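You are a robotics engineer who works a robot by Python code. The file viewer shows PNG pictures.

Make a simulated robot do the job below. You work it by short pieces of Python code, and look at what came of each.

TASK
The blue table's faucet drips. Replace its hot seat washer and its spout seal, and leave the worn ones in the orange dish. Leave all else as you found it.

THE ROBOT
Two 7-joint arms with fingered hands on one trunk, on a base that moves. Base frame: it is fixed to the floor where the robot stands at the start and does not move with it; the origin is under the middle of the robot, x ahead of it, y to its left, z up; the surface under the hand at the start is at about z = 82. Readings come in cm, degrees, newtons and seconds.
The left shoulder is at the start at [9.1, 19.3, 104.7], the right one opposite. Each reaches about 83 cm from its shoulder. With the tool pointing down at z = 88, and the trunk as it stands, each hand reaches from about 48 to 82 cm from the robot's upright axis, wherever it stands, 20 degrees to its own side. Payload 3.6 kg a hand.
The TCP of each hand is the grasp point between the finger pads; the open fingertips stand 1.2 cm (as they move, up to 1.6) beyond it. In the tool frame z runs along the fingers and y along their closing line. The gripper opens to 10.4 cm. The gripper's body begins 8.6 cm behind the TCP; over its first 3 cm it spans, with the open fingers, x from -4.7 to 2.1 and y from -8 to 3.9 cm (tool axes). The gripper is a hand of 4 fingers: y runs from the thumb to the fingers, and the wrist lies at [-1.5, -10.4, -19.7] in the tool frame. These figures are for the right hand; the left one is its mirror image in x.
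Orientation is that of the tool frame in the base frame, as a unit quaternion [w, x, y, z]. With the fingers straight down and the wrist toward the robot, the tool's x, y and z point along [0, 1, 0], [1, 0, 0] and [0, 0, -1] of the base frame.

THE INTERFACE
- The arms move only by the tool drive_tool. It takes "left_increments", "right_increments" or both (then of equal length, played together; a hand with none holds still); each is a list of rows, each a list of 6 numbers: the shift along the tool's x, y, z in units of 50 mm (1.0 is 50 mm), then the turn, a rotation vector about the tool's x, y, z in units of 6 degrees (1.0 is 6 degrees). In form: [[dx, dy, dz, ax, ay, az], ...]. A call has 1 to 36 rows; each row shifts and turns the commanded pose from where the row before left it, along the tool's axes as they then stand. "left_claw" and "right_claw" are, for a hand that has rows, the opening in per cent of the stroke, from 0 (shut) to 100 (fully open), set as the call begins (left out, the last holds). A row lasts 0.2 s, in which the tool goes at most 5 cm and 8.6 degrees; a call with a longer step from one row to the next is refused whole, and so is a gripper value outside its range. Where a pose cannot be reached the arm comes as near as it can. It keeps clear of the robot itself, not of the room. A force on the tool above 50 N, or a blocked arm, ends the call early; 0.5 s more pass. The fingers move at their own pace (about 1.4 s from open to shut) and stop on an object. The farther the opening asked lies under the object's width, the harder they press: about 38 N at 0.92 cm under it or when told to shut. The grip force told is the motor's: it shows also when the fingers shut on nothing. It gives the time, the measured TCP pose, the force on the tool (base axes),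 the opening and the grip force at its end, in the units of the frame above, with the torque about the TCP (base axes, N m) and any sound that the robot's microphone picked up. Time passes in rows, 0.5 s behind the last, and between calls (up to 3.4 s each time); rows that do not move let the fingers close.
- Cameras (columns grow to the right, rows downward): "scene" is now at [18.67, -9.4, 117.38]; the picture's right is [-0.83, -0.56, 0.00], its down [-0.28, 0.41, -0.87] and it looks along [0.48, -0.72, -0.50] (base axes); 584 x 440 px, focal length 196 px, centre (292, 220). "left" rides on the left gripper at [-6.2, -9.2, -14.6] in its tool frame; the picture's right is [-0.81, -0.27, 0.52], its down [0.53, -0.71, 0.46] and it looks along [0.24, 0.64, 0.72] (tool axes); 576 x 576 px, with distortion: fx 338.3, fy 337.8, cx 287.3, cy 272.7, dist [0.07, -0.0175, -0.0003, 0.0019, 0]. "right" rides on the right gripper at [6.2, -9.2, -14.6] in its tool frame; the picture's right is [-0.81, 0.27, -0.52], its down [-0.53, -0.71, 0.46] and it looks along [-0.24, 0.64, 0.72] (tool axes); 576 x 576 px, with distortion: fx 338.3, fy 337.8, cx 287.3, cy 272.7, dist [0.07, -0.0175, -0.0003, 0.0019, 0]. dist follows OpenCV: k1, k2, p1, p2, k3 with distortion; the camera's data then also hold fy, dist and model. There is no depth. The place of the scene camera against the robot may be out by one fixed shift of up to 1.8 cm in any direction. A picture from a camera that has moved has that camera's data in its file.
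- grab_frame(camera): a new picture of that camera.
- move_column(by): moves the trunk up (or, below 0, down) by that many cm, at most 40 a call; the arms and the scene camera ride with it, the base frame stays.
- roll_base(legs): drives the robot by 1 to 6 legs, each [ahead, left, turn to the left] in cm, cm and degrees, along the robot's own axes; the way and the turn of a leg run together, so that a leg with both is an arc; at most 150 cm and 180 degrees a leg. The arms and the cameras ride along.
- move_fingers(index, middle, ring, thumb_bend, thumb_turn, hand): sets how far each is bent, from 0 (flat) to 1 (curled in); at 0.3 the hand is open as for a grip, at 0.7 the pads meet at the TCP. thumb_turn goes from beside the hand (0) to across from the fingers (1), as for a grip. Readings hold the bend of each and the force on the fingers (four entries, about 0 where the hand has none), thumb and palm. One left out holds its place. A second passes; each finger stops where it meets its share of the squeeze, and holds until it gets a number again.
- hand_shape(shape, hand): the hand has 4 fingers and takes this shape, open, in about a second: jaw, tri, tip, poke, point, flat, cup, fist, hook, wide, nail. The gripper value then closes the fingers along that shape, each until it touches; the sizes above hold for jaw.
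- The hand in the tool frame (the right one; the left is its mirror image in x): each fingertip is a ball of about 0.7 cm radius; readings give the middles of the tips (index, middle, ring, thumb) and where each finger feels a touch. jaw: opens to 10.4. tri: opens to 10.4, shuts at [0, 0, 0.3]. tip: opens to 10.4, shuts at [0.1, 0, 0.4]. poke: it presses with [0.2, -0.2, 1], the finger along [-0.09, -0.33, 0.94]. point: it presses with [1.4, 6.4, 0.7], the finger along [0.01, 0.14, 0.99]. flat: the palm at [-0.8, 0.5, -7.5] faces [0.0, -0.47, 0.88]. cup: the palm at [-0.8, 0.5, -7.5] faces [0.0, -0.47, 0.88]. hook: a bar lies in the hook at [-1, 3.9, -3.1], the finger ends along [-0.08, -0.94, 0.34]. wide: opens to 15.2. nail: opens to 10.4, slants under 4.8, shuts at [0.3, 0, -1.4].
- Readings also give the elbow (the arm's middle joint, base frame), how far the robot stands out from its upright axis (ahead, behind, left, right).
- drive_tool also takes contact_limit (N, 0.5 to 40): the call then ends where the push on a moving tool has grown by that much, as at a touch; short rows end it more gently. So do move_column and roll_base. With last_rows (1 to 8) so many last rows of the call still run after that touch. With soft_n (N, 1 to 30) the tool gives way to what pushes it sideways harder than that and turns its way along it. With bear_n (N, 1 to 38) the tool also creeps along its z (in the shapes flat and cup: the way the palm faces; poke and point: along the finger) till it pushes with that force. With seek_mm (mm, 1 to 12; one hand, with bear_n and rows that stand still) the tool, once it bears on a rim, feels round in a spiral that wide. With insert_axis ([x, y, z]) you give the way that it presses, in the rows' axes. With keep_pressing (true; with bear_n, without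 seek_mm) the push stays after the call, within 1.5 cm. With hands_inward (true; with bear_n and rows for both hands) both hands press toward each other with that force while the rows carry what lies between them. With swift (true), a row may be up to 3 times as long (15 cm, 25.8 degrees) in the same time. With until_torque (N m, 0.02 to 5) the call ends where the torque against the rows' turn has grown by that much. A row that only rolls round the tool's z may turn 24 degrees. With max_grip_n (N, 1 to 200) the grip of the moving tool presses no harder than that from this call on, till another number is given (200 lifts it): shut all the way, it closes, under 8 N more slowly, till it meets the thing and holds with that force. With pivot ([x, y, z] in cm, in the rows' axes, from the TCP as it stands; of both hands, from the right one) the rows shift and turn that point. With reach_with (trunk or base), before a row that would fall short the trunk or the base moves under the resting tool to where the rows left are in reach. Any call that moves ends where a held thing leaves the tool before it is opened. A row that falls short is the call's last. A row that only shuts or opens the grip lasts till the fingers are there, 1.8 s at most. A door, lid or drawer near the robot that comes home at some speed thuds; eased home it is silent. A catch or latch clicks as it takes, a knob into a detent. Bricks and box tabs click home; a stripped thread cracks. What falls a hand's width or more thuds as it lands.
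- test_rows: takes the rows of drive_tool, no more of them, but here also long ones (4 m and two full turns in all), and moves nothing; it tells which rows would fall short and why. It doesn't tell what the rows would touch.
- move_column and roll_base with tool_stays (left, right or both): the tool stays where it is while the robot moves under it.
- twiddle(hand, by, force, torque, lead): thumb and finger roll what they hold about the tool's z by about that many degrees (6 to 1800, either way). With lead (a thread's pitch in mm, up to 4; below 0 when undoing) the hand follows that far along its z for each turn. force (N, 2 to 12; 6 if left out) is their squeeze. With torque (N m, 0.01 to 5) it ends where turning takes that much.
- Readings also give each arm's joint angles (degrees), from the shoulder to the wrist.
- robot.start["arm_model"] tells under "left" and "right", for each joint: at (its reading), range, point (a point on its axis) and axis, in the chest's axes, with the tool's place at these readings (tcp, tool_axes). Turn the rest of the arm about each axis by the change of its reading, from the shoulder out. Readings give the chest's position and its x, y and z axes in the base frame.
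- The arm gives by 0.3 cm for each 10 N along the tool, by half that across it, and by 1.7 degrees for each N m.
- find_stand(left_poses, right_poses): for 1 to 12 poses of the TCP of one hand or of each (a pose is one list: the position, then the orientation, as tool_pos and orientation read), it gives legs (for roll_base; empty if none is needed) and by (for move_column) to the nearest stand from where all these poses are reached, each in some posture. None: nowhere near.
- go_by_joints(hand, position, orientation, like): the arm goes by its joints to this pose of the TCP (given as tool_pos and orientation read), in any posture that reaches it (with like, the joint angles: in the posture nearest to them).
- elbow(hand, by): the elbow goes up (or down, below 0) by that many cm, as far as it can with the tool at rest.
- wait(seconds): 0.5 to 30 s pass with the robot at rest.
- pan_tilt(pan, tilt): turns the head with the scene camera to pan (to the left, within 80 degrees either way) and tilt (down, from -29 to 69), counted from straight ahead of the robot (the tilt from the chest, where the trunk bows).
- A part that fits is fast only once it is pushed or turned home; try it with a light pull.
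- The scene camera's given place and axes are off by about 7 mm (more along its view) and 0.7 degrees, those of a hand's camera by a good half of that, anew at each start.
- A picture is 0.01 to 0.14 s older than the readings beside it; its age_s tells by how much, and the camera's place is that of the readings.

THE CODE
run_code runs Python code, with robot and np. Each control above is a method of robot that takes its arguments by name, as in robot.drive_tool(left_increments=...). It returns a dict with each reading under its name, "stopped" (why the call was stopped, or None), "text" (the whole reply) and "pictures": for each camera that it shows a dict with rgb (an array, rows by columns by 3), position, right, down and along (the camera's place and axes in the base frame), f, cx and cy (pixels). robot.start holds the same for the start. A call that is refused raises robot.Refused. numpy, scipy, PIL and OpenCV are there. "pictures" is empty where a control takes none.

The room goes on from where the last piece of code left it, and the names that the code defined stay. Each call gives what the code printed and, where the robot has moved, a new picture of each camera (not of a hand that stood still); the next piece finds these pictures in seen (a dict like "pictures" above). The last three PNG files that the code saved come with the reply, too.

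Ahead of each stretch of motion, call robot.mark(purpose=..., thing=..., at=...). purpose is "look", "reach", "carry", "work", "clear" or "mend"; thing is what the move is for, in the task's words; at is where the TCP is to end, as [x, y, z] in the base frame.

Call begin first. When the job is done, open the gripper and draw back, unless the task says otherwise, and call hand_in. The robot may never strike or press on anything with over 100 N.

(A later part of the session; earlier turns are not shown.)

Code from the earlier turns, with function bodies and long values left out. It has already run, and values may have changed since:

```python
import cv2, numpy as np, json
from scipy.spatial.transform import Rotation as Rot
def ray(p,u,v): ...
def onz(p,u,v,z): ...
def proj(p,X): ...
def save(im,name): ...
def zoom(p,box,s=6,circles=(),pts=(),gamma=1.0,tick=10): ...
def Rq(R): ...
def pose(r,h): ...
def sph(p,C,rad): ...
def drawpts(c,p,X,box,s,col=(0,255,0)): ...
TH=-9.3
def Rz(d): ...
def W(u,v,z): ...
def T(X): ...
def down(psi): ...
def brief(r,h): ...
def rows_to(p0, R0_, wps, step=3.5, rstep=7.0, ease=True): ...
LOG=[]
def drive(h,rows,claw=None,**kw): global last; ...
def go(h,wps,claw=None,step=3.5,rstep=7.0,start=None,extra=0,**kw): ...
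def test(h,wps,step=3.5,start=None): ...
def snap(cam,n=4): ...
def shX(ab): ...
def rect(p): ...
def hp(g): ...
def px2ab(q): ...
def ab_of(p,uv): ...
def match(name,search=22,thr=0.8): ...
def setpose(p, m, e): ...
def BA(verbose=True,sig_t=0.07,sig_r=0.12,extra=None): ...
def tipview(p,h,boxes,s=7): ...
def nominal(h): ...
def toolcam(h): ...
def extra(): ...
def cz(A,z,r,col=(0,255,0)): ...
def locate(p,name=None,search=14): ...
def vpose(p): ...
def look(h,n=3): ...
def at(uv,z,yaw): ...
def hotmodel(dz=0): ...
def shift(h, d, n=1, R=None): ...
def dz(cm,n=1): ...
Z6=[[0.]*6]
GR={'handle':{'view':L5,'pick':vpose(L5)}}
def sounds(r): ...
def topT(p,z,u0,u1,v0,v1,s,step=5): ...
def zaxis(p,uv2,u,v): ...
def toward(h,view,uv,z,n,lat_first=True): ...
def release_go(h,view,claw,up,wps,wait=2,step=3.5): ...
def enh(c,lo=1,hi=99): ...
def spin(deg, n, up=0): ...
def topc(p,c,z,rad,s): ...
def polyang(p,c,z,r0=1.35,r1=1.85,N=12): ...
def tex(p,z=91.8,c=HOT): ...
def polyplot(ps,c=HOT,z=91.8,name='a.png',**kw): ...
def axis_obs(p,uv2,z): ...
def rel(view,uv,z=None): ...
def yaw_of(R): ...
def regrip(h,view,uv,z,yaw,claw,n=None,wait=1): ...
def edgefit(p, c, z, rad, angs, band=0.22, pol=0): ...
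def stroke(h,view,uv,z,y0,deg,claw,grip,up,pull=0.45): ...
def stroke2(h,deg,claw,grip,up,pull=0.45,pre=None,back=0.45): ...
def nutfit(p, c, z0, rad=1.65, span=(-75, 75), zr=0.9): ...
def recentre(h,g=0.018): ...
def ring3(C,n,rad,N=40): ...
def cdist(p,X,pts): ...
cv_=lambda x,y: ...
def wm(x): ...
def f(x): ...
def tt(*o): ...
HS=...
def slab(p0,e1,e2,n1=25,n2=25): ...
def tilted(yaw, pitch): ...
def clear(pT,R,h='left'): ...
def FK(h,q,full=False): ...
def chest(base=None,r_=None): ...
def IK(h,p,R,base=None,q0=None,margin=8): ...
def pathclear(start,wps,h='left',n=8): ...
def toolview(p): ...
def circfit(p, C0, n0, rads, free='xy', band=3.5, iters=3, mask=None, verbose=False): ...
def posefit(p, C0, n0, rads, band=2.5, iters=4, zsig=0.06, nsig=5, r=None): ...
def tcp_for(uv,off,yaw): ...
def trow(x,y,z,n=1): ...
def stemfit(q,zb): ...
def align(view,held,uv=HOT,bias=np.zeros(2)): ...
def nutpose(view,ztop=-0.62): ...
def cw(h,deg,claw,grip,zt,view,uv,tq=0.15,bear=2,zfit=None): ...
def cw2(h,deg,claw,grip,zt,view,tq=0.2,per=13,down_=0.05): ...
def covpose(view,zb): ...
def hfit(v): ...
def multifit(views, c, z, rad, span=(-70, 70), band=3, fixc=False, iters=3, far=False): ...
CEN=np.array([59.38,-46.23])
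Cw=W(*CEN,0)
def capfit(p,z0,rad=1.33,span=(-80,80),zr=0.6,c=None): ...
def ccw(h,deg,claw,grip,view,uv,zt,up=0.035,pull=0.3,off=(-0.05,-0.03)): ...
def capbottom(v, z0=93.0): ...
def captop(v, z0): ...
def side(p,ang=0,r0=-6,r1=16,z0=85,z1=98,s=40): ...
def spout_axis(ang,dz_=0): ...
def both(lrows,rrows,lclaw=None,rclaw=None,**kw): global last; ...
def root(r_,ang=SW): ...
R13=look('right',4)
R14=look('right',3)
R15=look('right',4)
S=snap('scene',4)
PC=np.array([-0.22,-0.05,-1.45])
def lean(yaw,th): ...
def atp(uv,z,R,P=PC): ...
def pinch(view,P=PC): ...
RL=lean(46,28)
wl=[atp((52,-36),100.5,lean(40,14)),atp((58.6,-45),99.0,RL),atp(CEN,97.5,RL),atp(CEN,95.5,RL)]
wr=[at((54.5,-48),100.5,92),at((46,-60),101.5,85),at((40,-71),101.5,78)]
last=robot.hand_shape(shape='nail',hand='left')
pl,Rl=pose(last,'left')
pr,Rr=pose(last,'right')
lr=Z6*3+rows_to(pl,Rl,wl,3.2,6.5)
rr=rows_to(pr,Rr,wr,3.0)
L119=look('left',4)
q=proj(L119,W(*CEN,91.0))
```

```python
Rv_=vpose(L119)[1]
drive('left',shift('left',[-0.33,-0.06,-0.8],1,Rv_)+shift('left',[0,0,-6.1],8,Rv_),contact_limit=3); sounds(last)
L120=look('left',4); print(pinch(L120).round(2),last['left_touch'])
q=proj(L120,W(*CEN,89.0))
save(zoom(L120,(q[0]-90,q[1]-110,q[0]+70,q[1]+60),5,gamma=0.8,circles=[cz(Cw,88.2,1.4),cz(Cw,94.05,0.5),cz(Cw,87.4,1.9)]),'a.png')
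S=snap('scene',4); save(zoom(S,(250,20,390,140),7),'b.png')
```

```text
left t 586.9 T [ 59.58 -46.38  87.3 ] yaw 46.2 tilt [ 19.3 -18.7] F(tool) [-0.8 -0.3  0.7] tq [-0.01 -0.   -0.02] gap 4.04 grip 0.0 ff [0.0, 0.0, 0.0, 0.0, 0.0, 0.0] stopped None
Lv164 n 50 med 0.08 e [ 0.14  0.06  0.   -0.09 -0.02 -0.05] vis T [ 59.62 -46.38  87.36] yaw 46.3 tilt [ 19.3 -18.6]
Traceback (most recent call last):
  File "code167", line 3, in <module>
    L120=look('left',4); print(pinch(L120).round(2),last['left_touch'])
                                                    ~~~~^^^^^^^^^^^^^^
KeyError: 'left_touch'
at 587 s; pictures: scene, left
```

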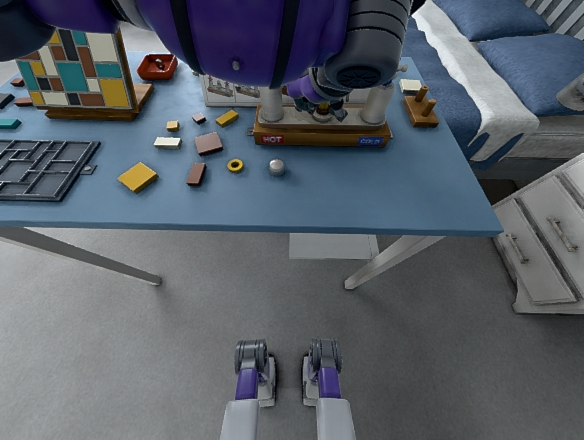

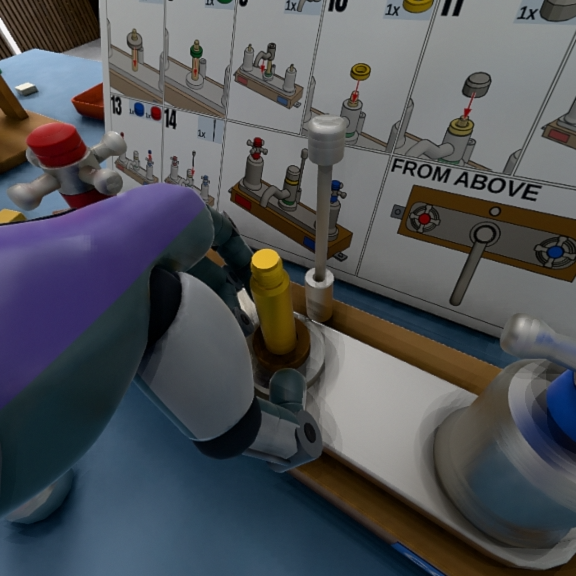

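```python
c=pinch(L120); print(c)
PC2=np.array([-0.2,-0.03,-1.45])
d=np.r_[0.75*(CEN-c[:2]),88.08-c[2]]
drive('left',shift('left',d,3,vpose(L120)[1]),contact_limit=2.5)
L121=look('left',4); print(pinch(L121).round(2),last.get('left_touch'))
q=proj(L121,W(*CEN,88.5))
save(zoom(L121,(q[0]-70,q[1]-70,q[0]+70,q[1]+70),6,gamma=0.7,circles=[cz(Cw,88.2,1.4),cz(Cw,87.4,1.9)]),'a.png')
```

```text
[ 59.23711528 -46.0835863   88.74812955]
left t 587.8 T [ 59.57 -46.69  86.65] yaw 46.2 tilt [ 19.3 -18.7] F(tool) [-0.1  0.5  0.3] tq [-0.01 -0.02 -0.02] gap 4.04 grip 0.0 ff [0.1, 0.0, 0.0, 0.0, 0.0, 0.0] stopped None
Lv165 n 54 med 0.07 e [ 0.05  0.01  0.03 -0.03 -0.08  0.02] vis T [ 59.62 -46.59  86.6 ] yaw 46.3 tilt [ 19.2 -18.6]
[ 59.24 -46.29  87.98] None
at 588 s; pictures: scene, left, a.png
```

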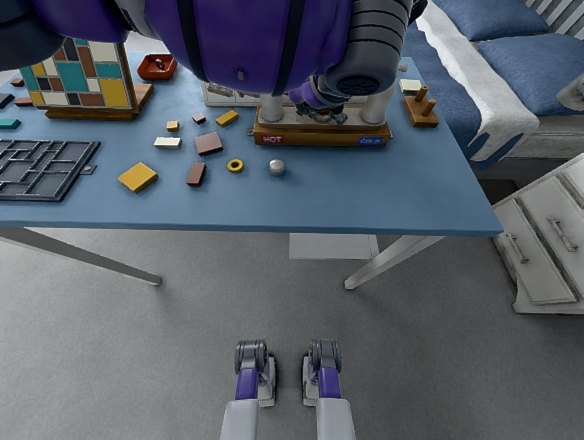

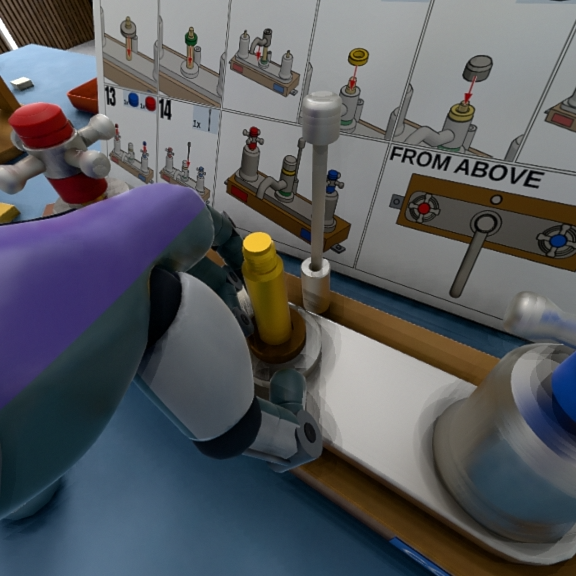

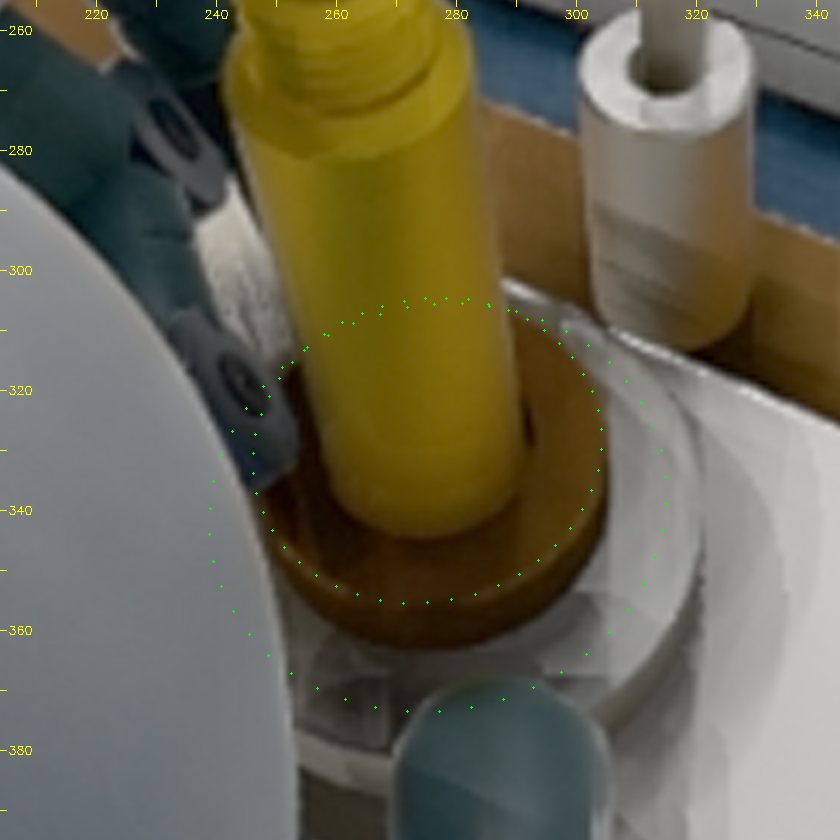

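```python
drive('left',shift('left',[0.1,0.04,0.05],1,vpose(L121)[1])+Z6*4,claw=0,max_grip_n=5)
L122=look('left',4); print(pinch(L122).round(2),last.get('left_touch'),last['left_fingertips'])
p,R=vpose(L122)
print([T(p+R@np.array(t)).round(2) for t in last.get('left_touch',[]) if t is not None])
q=proj(L122,W(*CEN,88.5))
save(zoom(L122,(q[0]-70,q[1]-70,q[0]+70,q[1]+70),6,gamma=0.7,circles=[cz(Cw,88.2,1.4)]),'a.png')
```

```text
left t 589.1 T [ 59.75 -46.46  86.5 ] yaw 46.2 tilt [ 19.3 -18.7] F(tool) [ 1.1 -0.9 -1.8] tq [ 0.02 -0.03 -0.03] gap 3.62 grip 5.2 ff [4.9, 0.1, 0.1, 0.0, 5.4, 0.0] stopped None
Lv166 n 54 med 0.08 e [ 0.06 -0.    0.02 -0.08 -0.02 -0.04] vis T [ 59.73 -46.52  86.64] yaw 46.3 tilt [ 19.3 -18.6]
[ 59.35 -46.22  88.03] [[0.21, 2.17, -0.81], None, None, [0.19, -2.19, -0.68]] [[-0.18, 2.48, -1.24], [0.94, -0.34, -5.35], [2.51, -0.52, -6.17], [-0.1, -2.7, -1.47]]
[array([ 60.82, -44.55,  87.26]), array([ 57.87, -47.76,  87.16])]
at 589 s; pictures: scene, left, a.png
```

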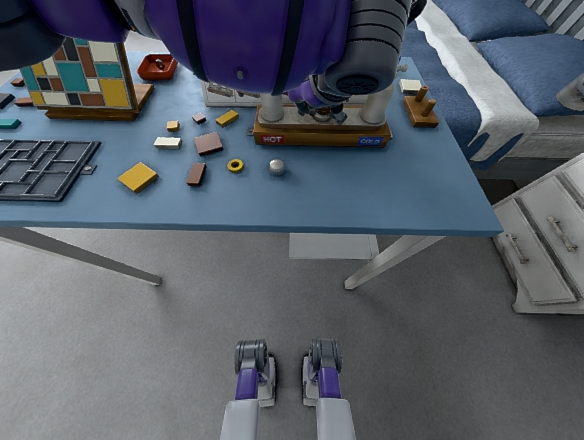

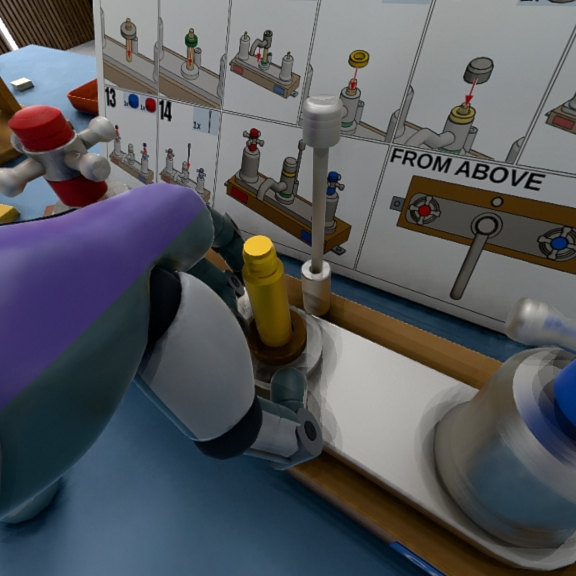

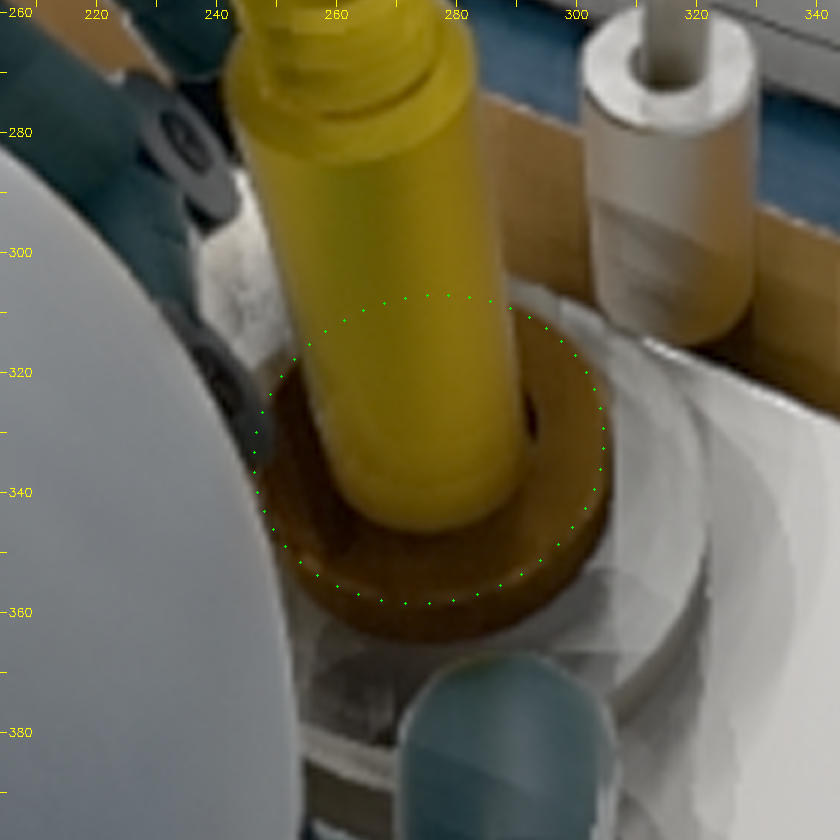

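```python
drive('left',Z6+shift('left',[0,0,0.2],1,R),claw=40)
L123=look('left',3); print(pinch(L123).round(2),last.get('left_touch'))
```

```text
left t 590.4 T [ 59.75 -46.51  87.02] yaw 46.2 tilt [ 19.3 -18.7] F(tool) [ 0.1  0.5 -0.2] tq [ 0.01  0.   -0.03] gap 4.19 grip 0.0 ff [0.0, 0.0, 0.0, 0.1, 0.0, 0.1] stopped None
Lv167 n 52 med 0.08 e [ 0.08  0.04 -0.1  -0.04  0.04  0.06] vis T [ 59.79 -46.56  86.94] yaw 46.3 tilt [ 19.3 -18.6]
[ 59.41 -46.27  88.33] None
at 590 s; pictures: scene, left
```

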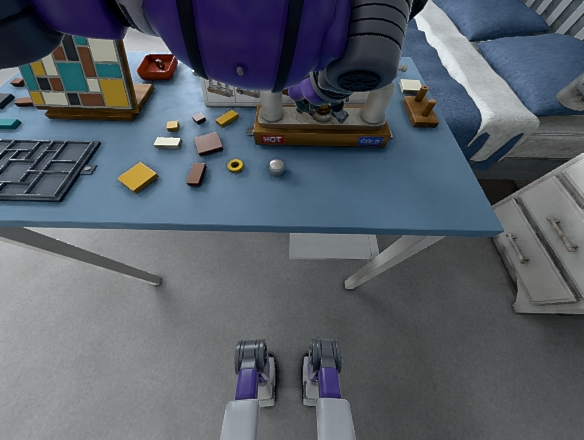

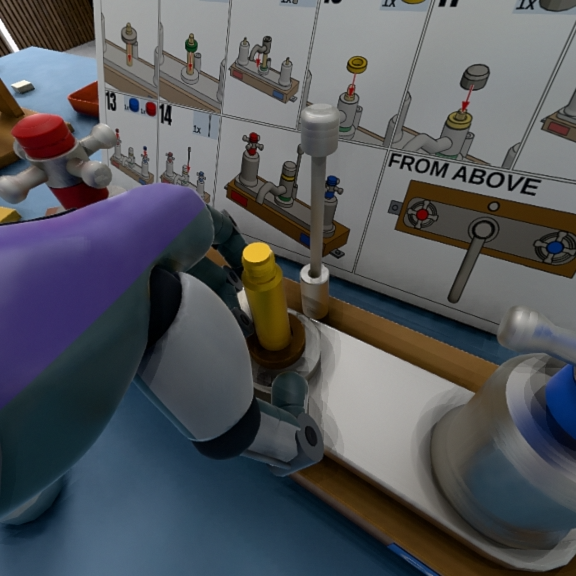

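```python
R=vpose(L123)[1]
drive('left',Z6*2+shift('left',[0,0.02,-0.12],2,R),claw=30,contact_limit=2)
print(last.get('left_touch'))
drive('left',Z6*3,claw=0,max_grip_n=5)
L124=look('left',4); print(pinch(L124).round(2),last.get('left_touch'),last['left_fingertips'])
p,R=vpose(L124)
print([T(p+R@np.array(t)).round(2) for t in last.get('left_touch',[]) if t is not None])
q=proj(L124,W(*CEN,88.5))
save(zoom(L124,(q[0]-70,q[1]-70,q[0]+70,q[1]+70),6,gamma=0.7,circles=[cz(Cw,88.2,1.4)]),'a.png')
```

```text
left t 592.5 T [ 59.85 -46.37  86.83] yaw 46.2 tilt [ 19.3 -18.7] F(tool) [-0.7  0.1 -1.3] tq [0.04 0.02 0.02] gap 3.17 grip 0.1 ff [0.1, 0.0, 0.0, 0.1, 0.3, 0.0] stopped stopped in row 4 (left hand): the force on the tool changed by as much as was asked; the commanded pose now lies on the row's line, as far along as the tool got
None
left t 593.6 T [ 59.78 -46.48  86.85] yaw 46.2 tilt [ 19.3 -18.7] F(tool) [ 1.2 -0.4  0.1] tq [-0.01  0.02  0.01] gap 2.44 grip 3.0 ff [3.3, 0.1, 0.0, 0.0, 4.1, 0.1] stopped None
Lv168 n 53 med 0.08 e [ 0.1   0.02 -0.09 -0.05  0.02  0.06] vis T [ 59.84 -46.56  86.89] yaw 46.3 tilt [ 19.3 -18.6]
[ 59.46 -46.26  88.27] [[-0.16, 1.28, -1.33], None, None, [-0.09, -1.49, -1.33]] [[-0.25, 1.94, -1.37], [0.88, -0.43, -5.06], [2.52, -0.75, -5.87], [-0.2, -2.13, -1.5]]
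[array([ 60.38, -45.3 ,  88.13]), array([ 58.42, -47.26,  88.11])]
at 594 s; pictures: scene, left, a.png
```

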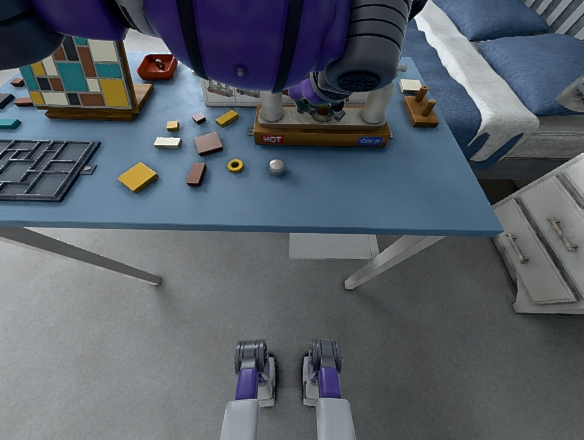

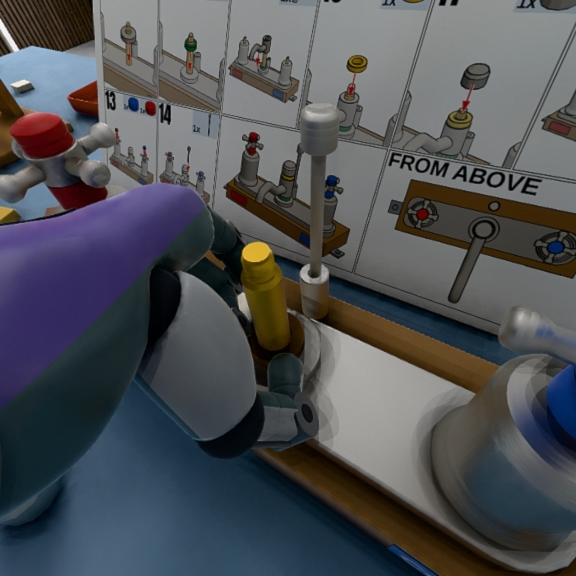

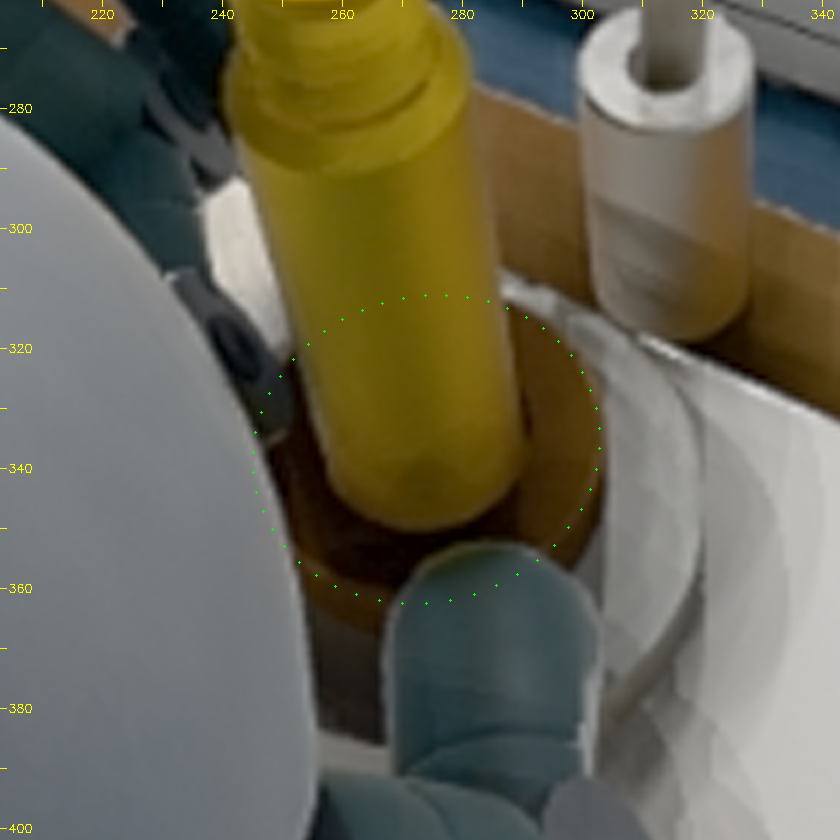

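```python
robot.mark(purpose="carry",thing="worn spout seal",at=[float(x) for x in W(85.6,-3.3,84)])
drive('left',Z6+shift('left',[-0.04,0.03,1.2],4,R),contact_limit=3); sounds(last)
L125=look('left',4); print(pinch(L125).round(2),last.get('left_touch'),last['left_fingertips'])
save(np.hstack([zoom(toolview(x),(210,260,350,410),6,gamma=0.6) for x in (L124,L125)]),'a.png')
```

```text
left t 595.1 T [ 59.7  -46.51  87.97] yaw 46.2 tilt [ 19.3 -18.7] F(tool) [ 1.3 -1.9  0.8] tq [-0.01  0.02  0.01] gap 2.31 grip 5.5 ff [3.6, 0.0, 0.0, 0.0, 5.7, 0.0] stopped None
Lv169 n 54 med 0.09 e [ 0.02  0.04 -0.02 -0.06  0.07 -0.06] vis T [ 59.81 -46.48  88.07] yaw 46.3 tilt [ 19.3 -18.6]
[ 59.42 -46.18  89.46] [[-0.1, 1.37, -1.12], None, None, [-0.13, -1.52, -1.1]] [[-0.32, 1.82, -1.36], [0.88, -0.44, -5.48], [2.49, -0.56, -6.23], [-0.2, -2.13, -1.5]]
at 595 s; pictures: scene, left, a.png
```

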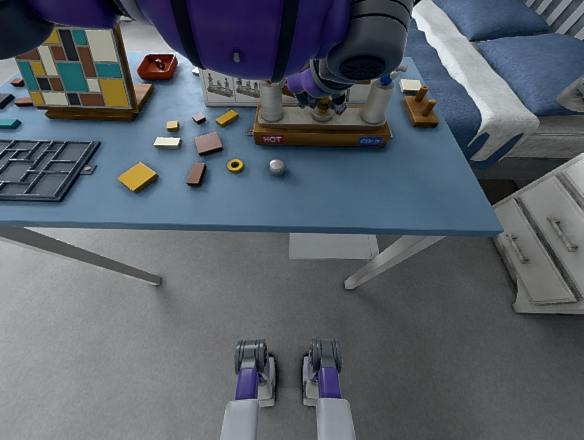

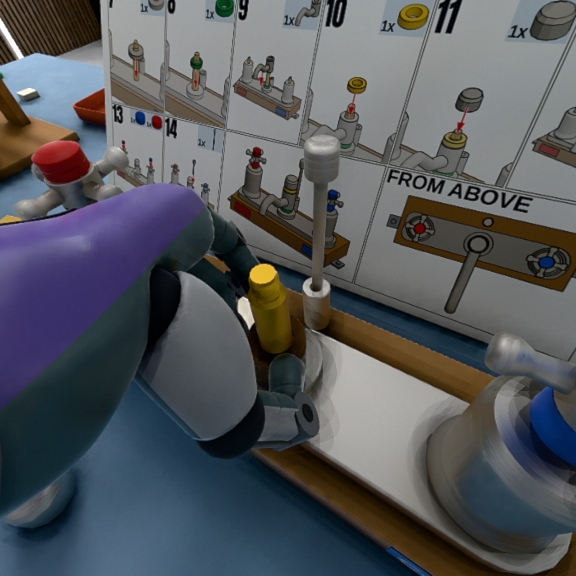

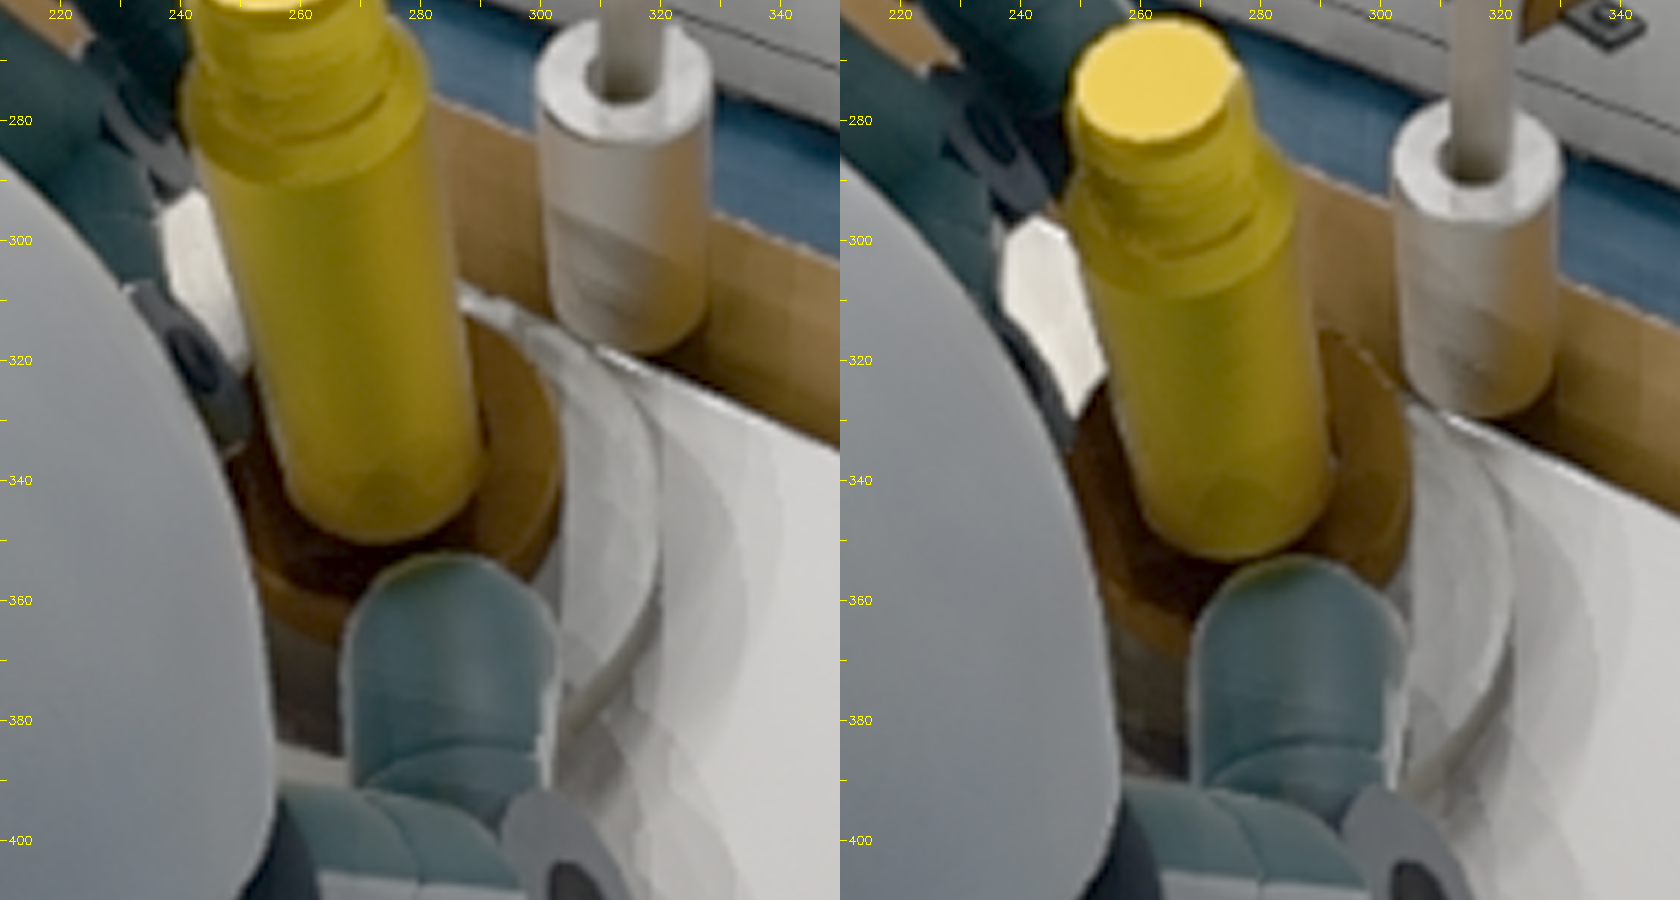

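```python
R=vpose(L125)[1]
drive('left',shift('left',[-0.08,-0.05,0.4],1,R)+shift('left',[0,0,2.6],5,R),contact_limit=3); sounds(last)
L126=look('left',3); c=pinch(L126); print(c.round(2),last.get('left_touch'))
save(np.hstack([zoom(toolview(x),(210,260,350,410),6,gamma=0.6) for x in (L125,L126)]),'a.png')
```

```text
left t 596.5 T [ 59.77 -46.76  89.38] yaw 46.2 tilt [ 19.3 -18.7] F(tool) [1.5 0.  0.7] tq [-0.01 -0.   -0.02] gap 2.29 grip 4.7 ff [5.6, 0.0, 0.1, 0.1, 5.7, 0.0] stopped stopped in row 5 (left hand): the force on the tool changed by as much as was asked; the commanded pose now lies on the row's line, as far along as the tool got
Lv170 n 66 med 0.08 e [ 0.01  0.01 -0.05 -0.1  -0.1  -0.  ] vis T [ 59.8  -46.59  89.28] yaw 46.3 tilt [ 19.3 -18.6]
[ 59.42 -46.29  90.66] [[-0.03, 1.3, -1.07], None, None, [0.02, -1.53, -1.17]]
at 597 s; pictures: scene, left, a.png
```

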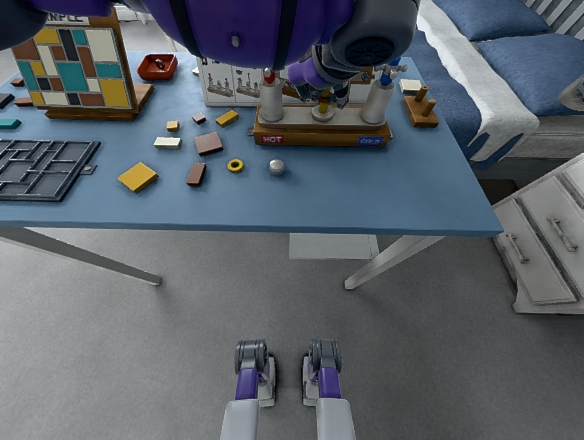

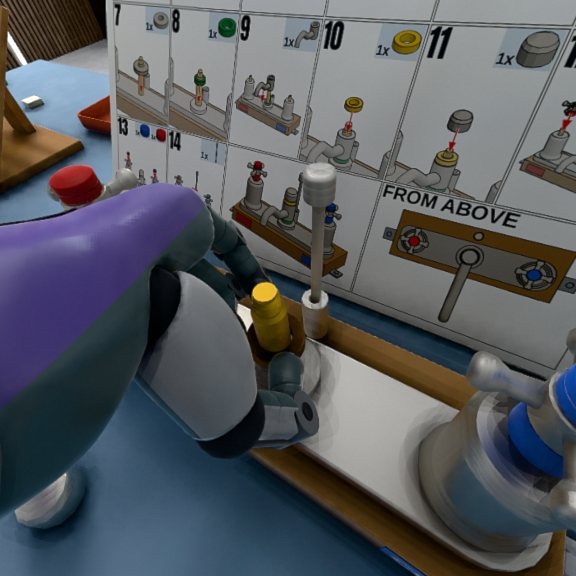

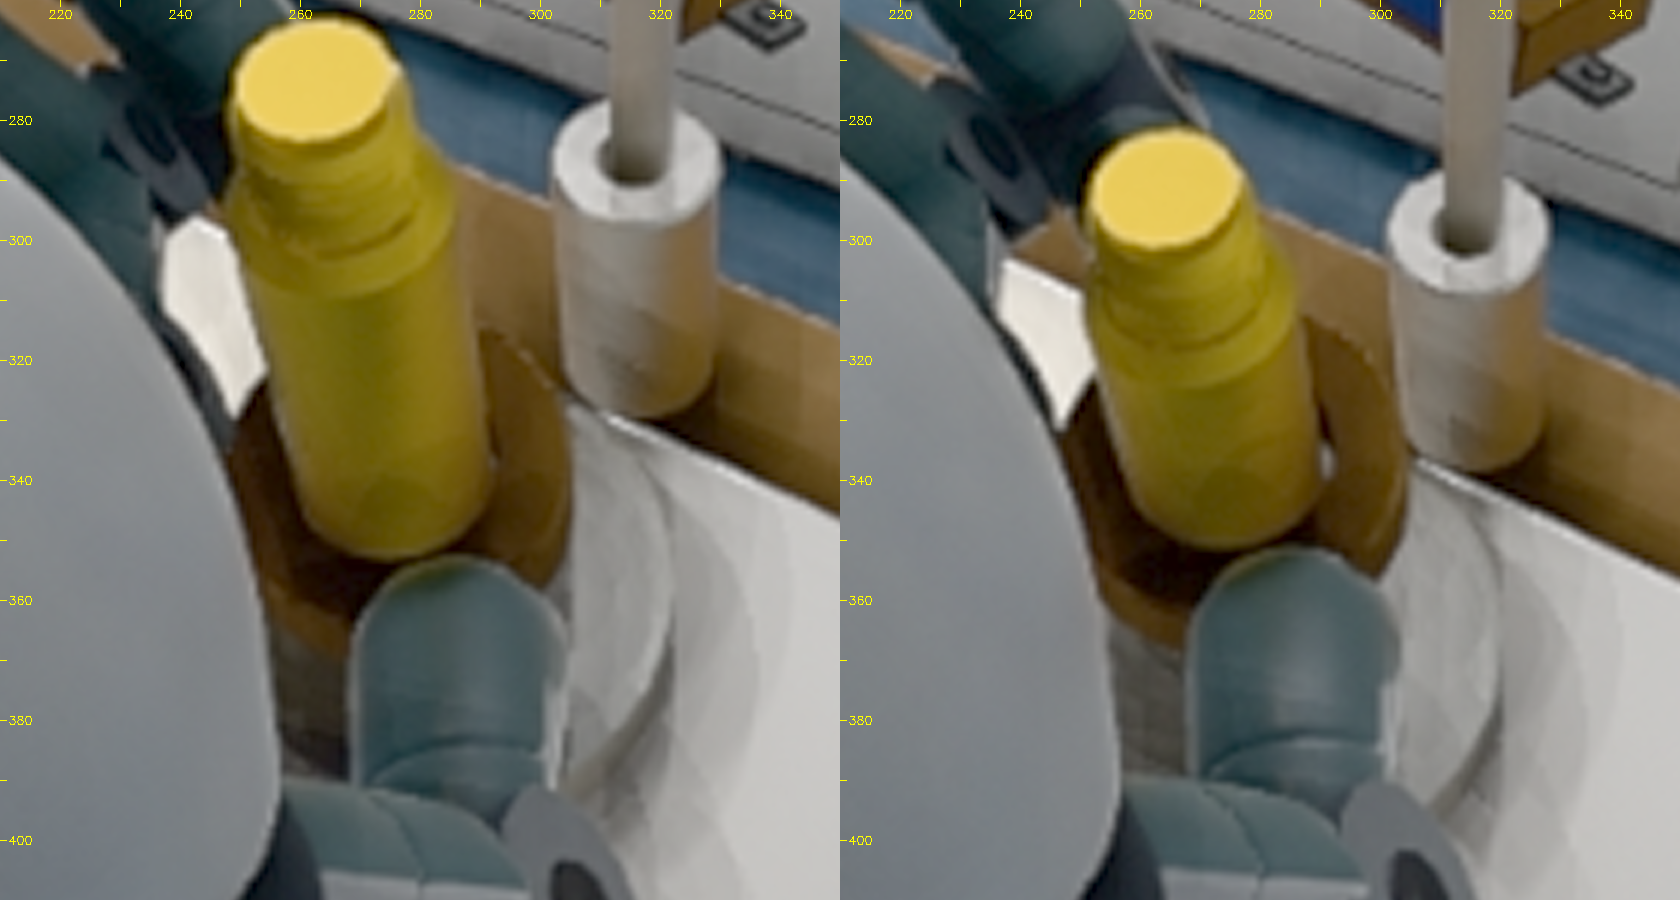

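```python
R=vpose(L126)[1]
drive('left',shift('left',[-0.08,0.08,0.15],1,R)+shift('left',[0,0,4.9],9,R),contact_limit=3.5); sounds(last)
L127=look('left',3); c=pinch(L127); print(c.round(2),last.get('left_touch'))
save(np.hstack([zoom(toolview(x),(210,260,350,410),6,gamma=0.6) for x in (L126,L127)]),'a.png')
```

```text
left t 598.2 T [ 59.88 -46.34  90.81] yaw 46.2 tilt [ 19.3 -18.7] F(tool) [-0.8 -1.3 -1.2] tq [ 0.04 -0.01  0.03] gap 2.32 grip 5.3 ff [5.3, 0.0, 0.0, 0.1, 6.3, 0.0] stopped stopped in row 5 (left hand): the force on the tool changed by as much as was asked; the commanded pose now lies on the row's line, as far along as the tool got
Lv171 n 64 med 0.07 e [ 0.03 -0.05  0.04 -0.06 -0.04 -0.01] vis T [ 59.78 -46.5   90.84] yaw 46.4 tilt [ 19.3 -18.6]
[ 59.39 -46.2   92.23] [[-0.13, 1.38, -1.05], None, None, [-0.01, -1.55, -1.04]]
at 598 s; pictures: scene, left, a.png
```

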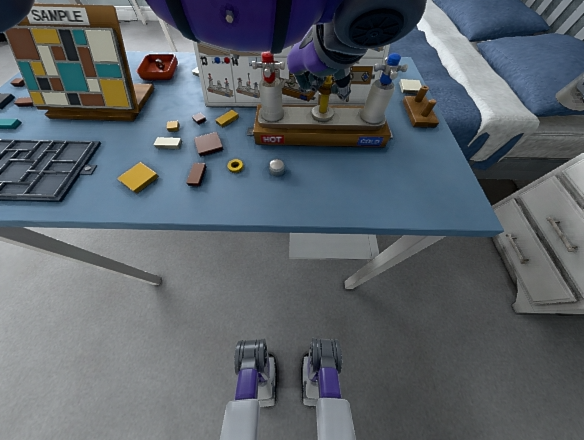

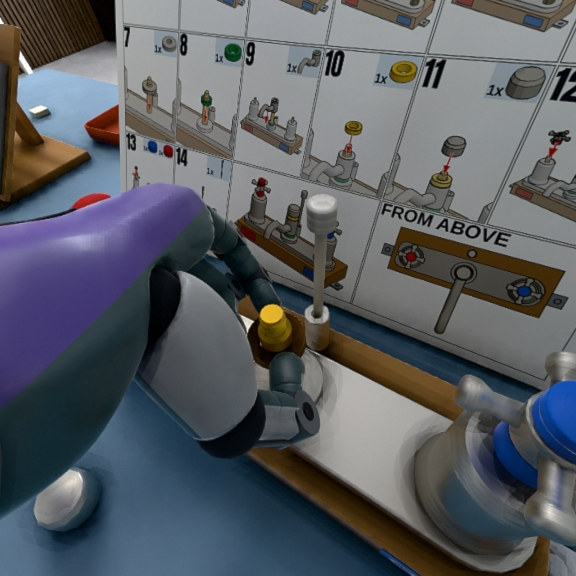

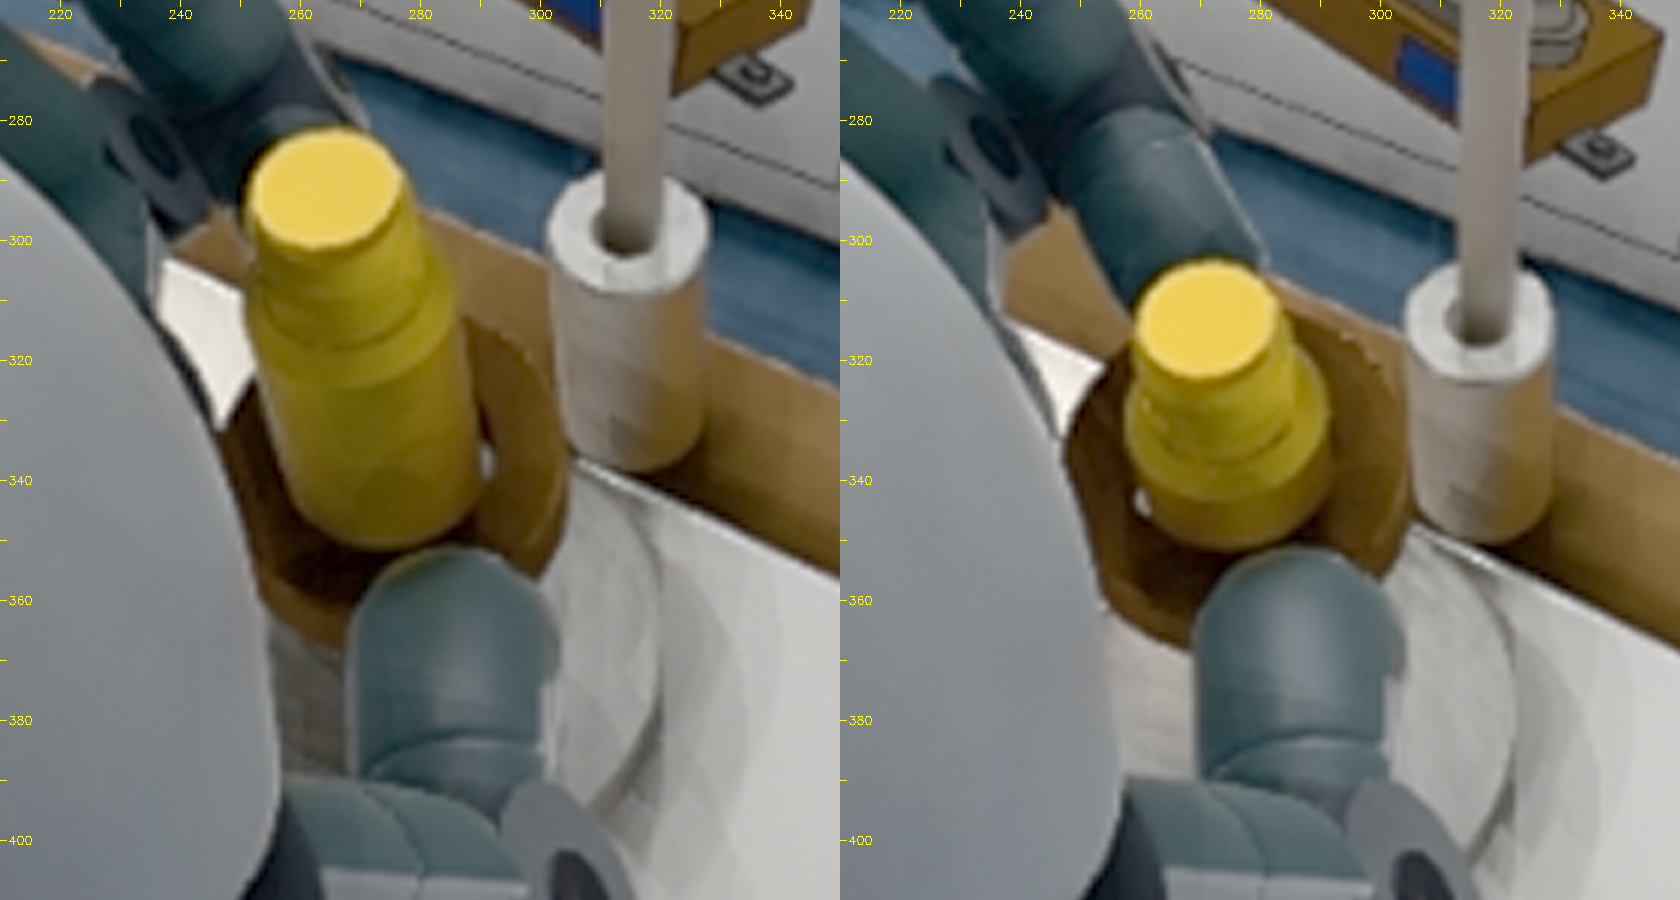

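```python
R=vpose(L127)[1]
drive('left',shift('left',[0.0,-0.05,0.3],1,R)+shift('left',[0,0,3.4],6,R),contact_limit=5); sounds(last)
L128=look('left',4); c=pinch(L128); print(c.round(2),last.get('left_touch'),last['left_fingertips'])
GR['oldseal']={'view':L124,'low':L125,'mid':L126,'top':L127,'held':L128}
save(np.hstack([zoom(toolview(x),(210,260,350,410),6,gamma=0.6) for x in (L127,L128)]),'a.png')
```

```text
left t 600.2 T [ 59.87 -46.27  94.4 ] yaw 46.4 tilt [ 19.3 -18.6] F(tool) [-0.1  0.   0.4] tq [-0.01  0.02 -0.03] gap 2.32 grip 4.8 ff [5.6, 0.1, 0.1, 0.0, 5.6, 0.0] stopped None
Lv172 n 81 med 0.09 e [ 0.1  -0.03  0.07 -0.   -0.14  0.01] vis T [ 59.76 -46.44  94.47] yaw 46.4 tilt [ 19.3 -18.6]
[ 59.38 -46.14  95.86] [[-0.01, 1.29, -1.21], None, None, [-0.04, -1.49, -1.09]] [[-0.32, 1.82, -1.36], [0.86, -0.31, -5.76], [2.45, -0.47, -6.26], [-0.24, -2.01, -1.52]]
at 600 s; pictures: scene, left, a.png
```

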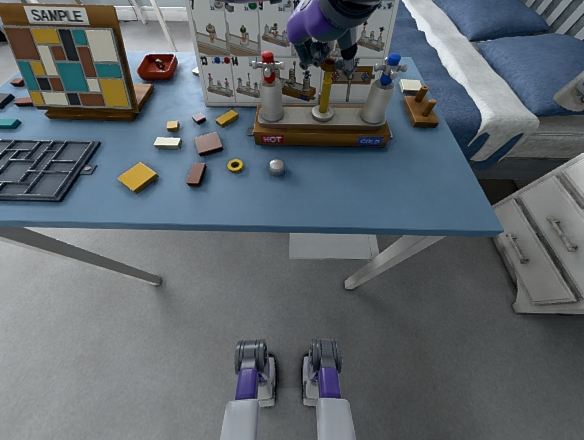

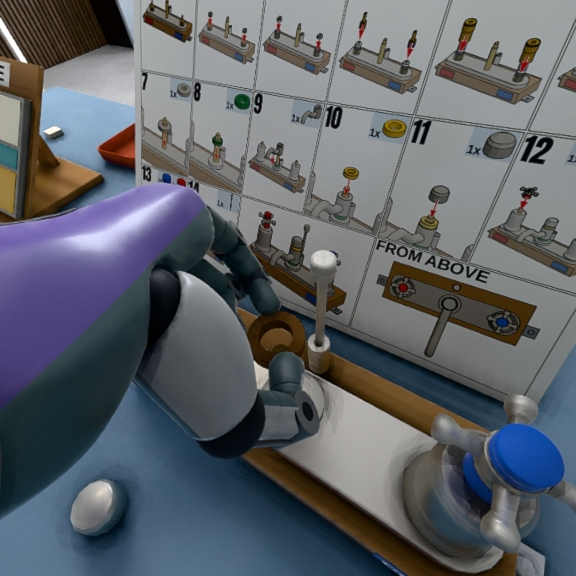

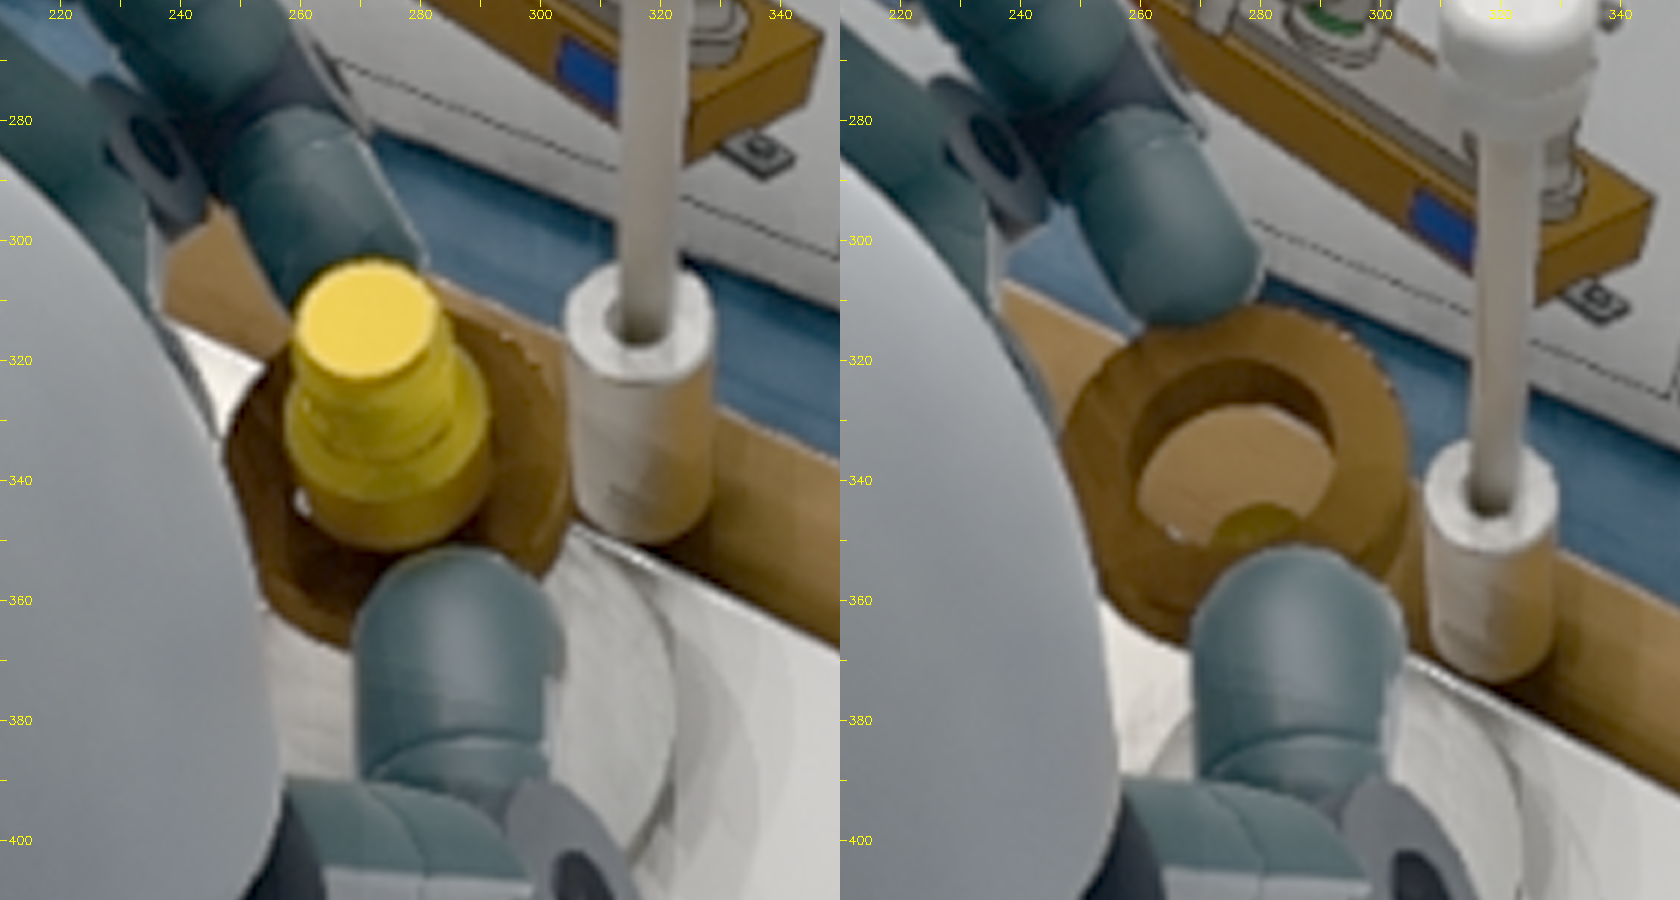

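```python
tv=toolview(L128)
save(zoom(tv,(215,250,335,470),4,gamma=0.7),'a.png')
def onx(p,u,v,x):
    o,r_=ray(p,u,v); return (o+r_*(x-o[0])/r_[0]).round(2)
for x in (-0.9,-1.05,-1.2): print(x,onx(tv,305,412,x))
S=snap('scene',4); print('table leg foot',T(onz(S,160,282,0)).round(0),T(onz(S,348,287,0)).round(0))
print(HS)
print([ (r['clock'],T(pose(r,'left')[0]).round(1).tolist(),r['robot x, y, heading'],r['left_joint angles']) for r in LOG if 215<r['clock']<236])
```

```text
-0.9 [-0.9  -4.33 -2.41]
-1.05 [-1.05 -4.45 -2.74]
-1.2 [-1.2  -4.57 -3.08]
table leg foot [40. 34.  0.] [ 38. -70.   0.]
[((1.5, -10.4, -19.7), 6), ((1.5, -7.1, -15.3), 4.3), ((1.3, -4.5, -11.8), 4.2), ((1.3, -1, -9), 4), ((1.3, 2, -7), 3.3), ((0, -5, -7), 2.5), ((-6.2, -9.2, -14.6), 3), ((-4, -10, -18), 2.5), ((0, -3, -2.5), 1.3), ((0, 3, -2.5), 1.2)]
[(216.0, [58.1, -33.6, 92.6], [-6.59, -39.0, -9.0], [133.7, 38.1, -85.8, 103.8, 73.5, -69.7, 44.4]), (219.4, [57.9, -16.1, 99.0], [-6.6, -39.0, -9.0], [142.9, 56.0, -85.7, 105.6, 74.2, -83.4, 54.1]), (223.8, [85.5, -3.3, 86.1], [11.15, -37.33, -9.0], [128.1, 38.9, -87.3, 53.1, 82.0, -74.6, 19.7]), (224.9, [85.7, -3.3, 84.3], [11.15, -37.33, -9.0], [126.3, 38.8, -87.1, 52.9, 81.4, -72.9, 19.7]), (225.8, [85.8, -3.2, 83.9], [11.15, -37.33, -9.0], [125.8, 38.6, -87.0, 52.4, 81.3, -72.5, 19.4]), (229.5, [76.2, -11.9, 89.0], [11.15, -37.33, -9.0], [133.1, 55.5, -91.3, 109.1, 61.2, -78.8, 69.5]), (235.5, [76.1, -11.7, 83.9], [11.15, -37.33, -9.0], [128.0, 55.5, -94.4, 109.1, 55.5, -74.2, 73.2])]
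at 600 s; pictures: a.png
```

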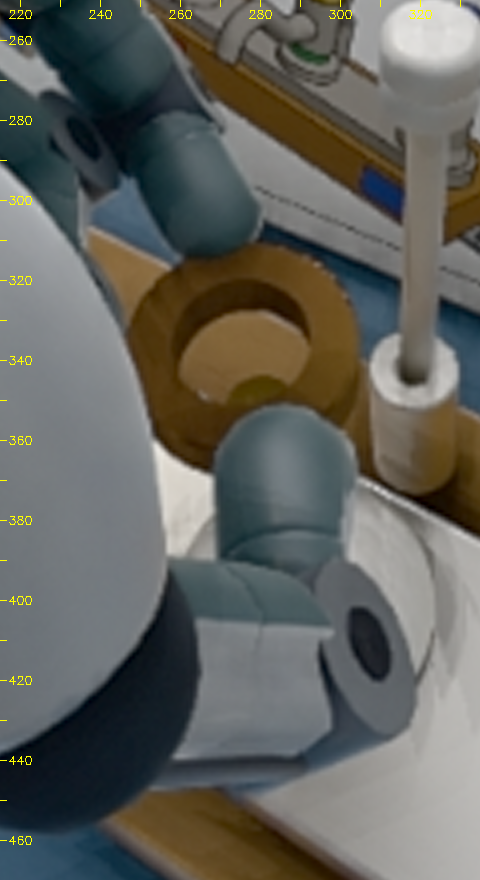

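```python
RD=tilted(5,16)
trav=atp((58,-16),100.5,down(5))
print('dish path',pathclear(atp((75,-14),100.5,down(5)),[atp((84,-5),98.5,RD),atp((83.5,-3.8),91,RD),atp((83.5,-3.8),84.4,RD)]))
print(IK('left',*atp((83.5,-3.8),84.4,RD),base=(17.3,-35.7,0)) if False else '')
print(last['robot x, y, heading'],T(np.r_[last['robot x, y, heading'][:2],0]))
```

```text
dish path {'sample': -0.0, 'sheet': 4.0}

[-6.47, -38.81, -8.6] [ -0.11311219 -39.34544708   0.        ]
at 600 s; pictures: none, as the robot has not moved
```

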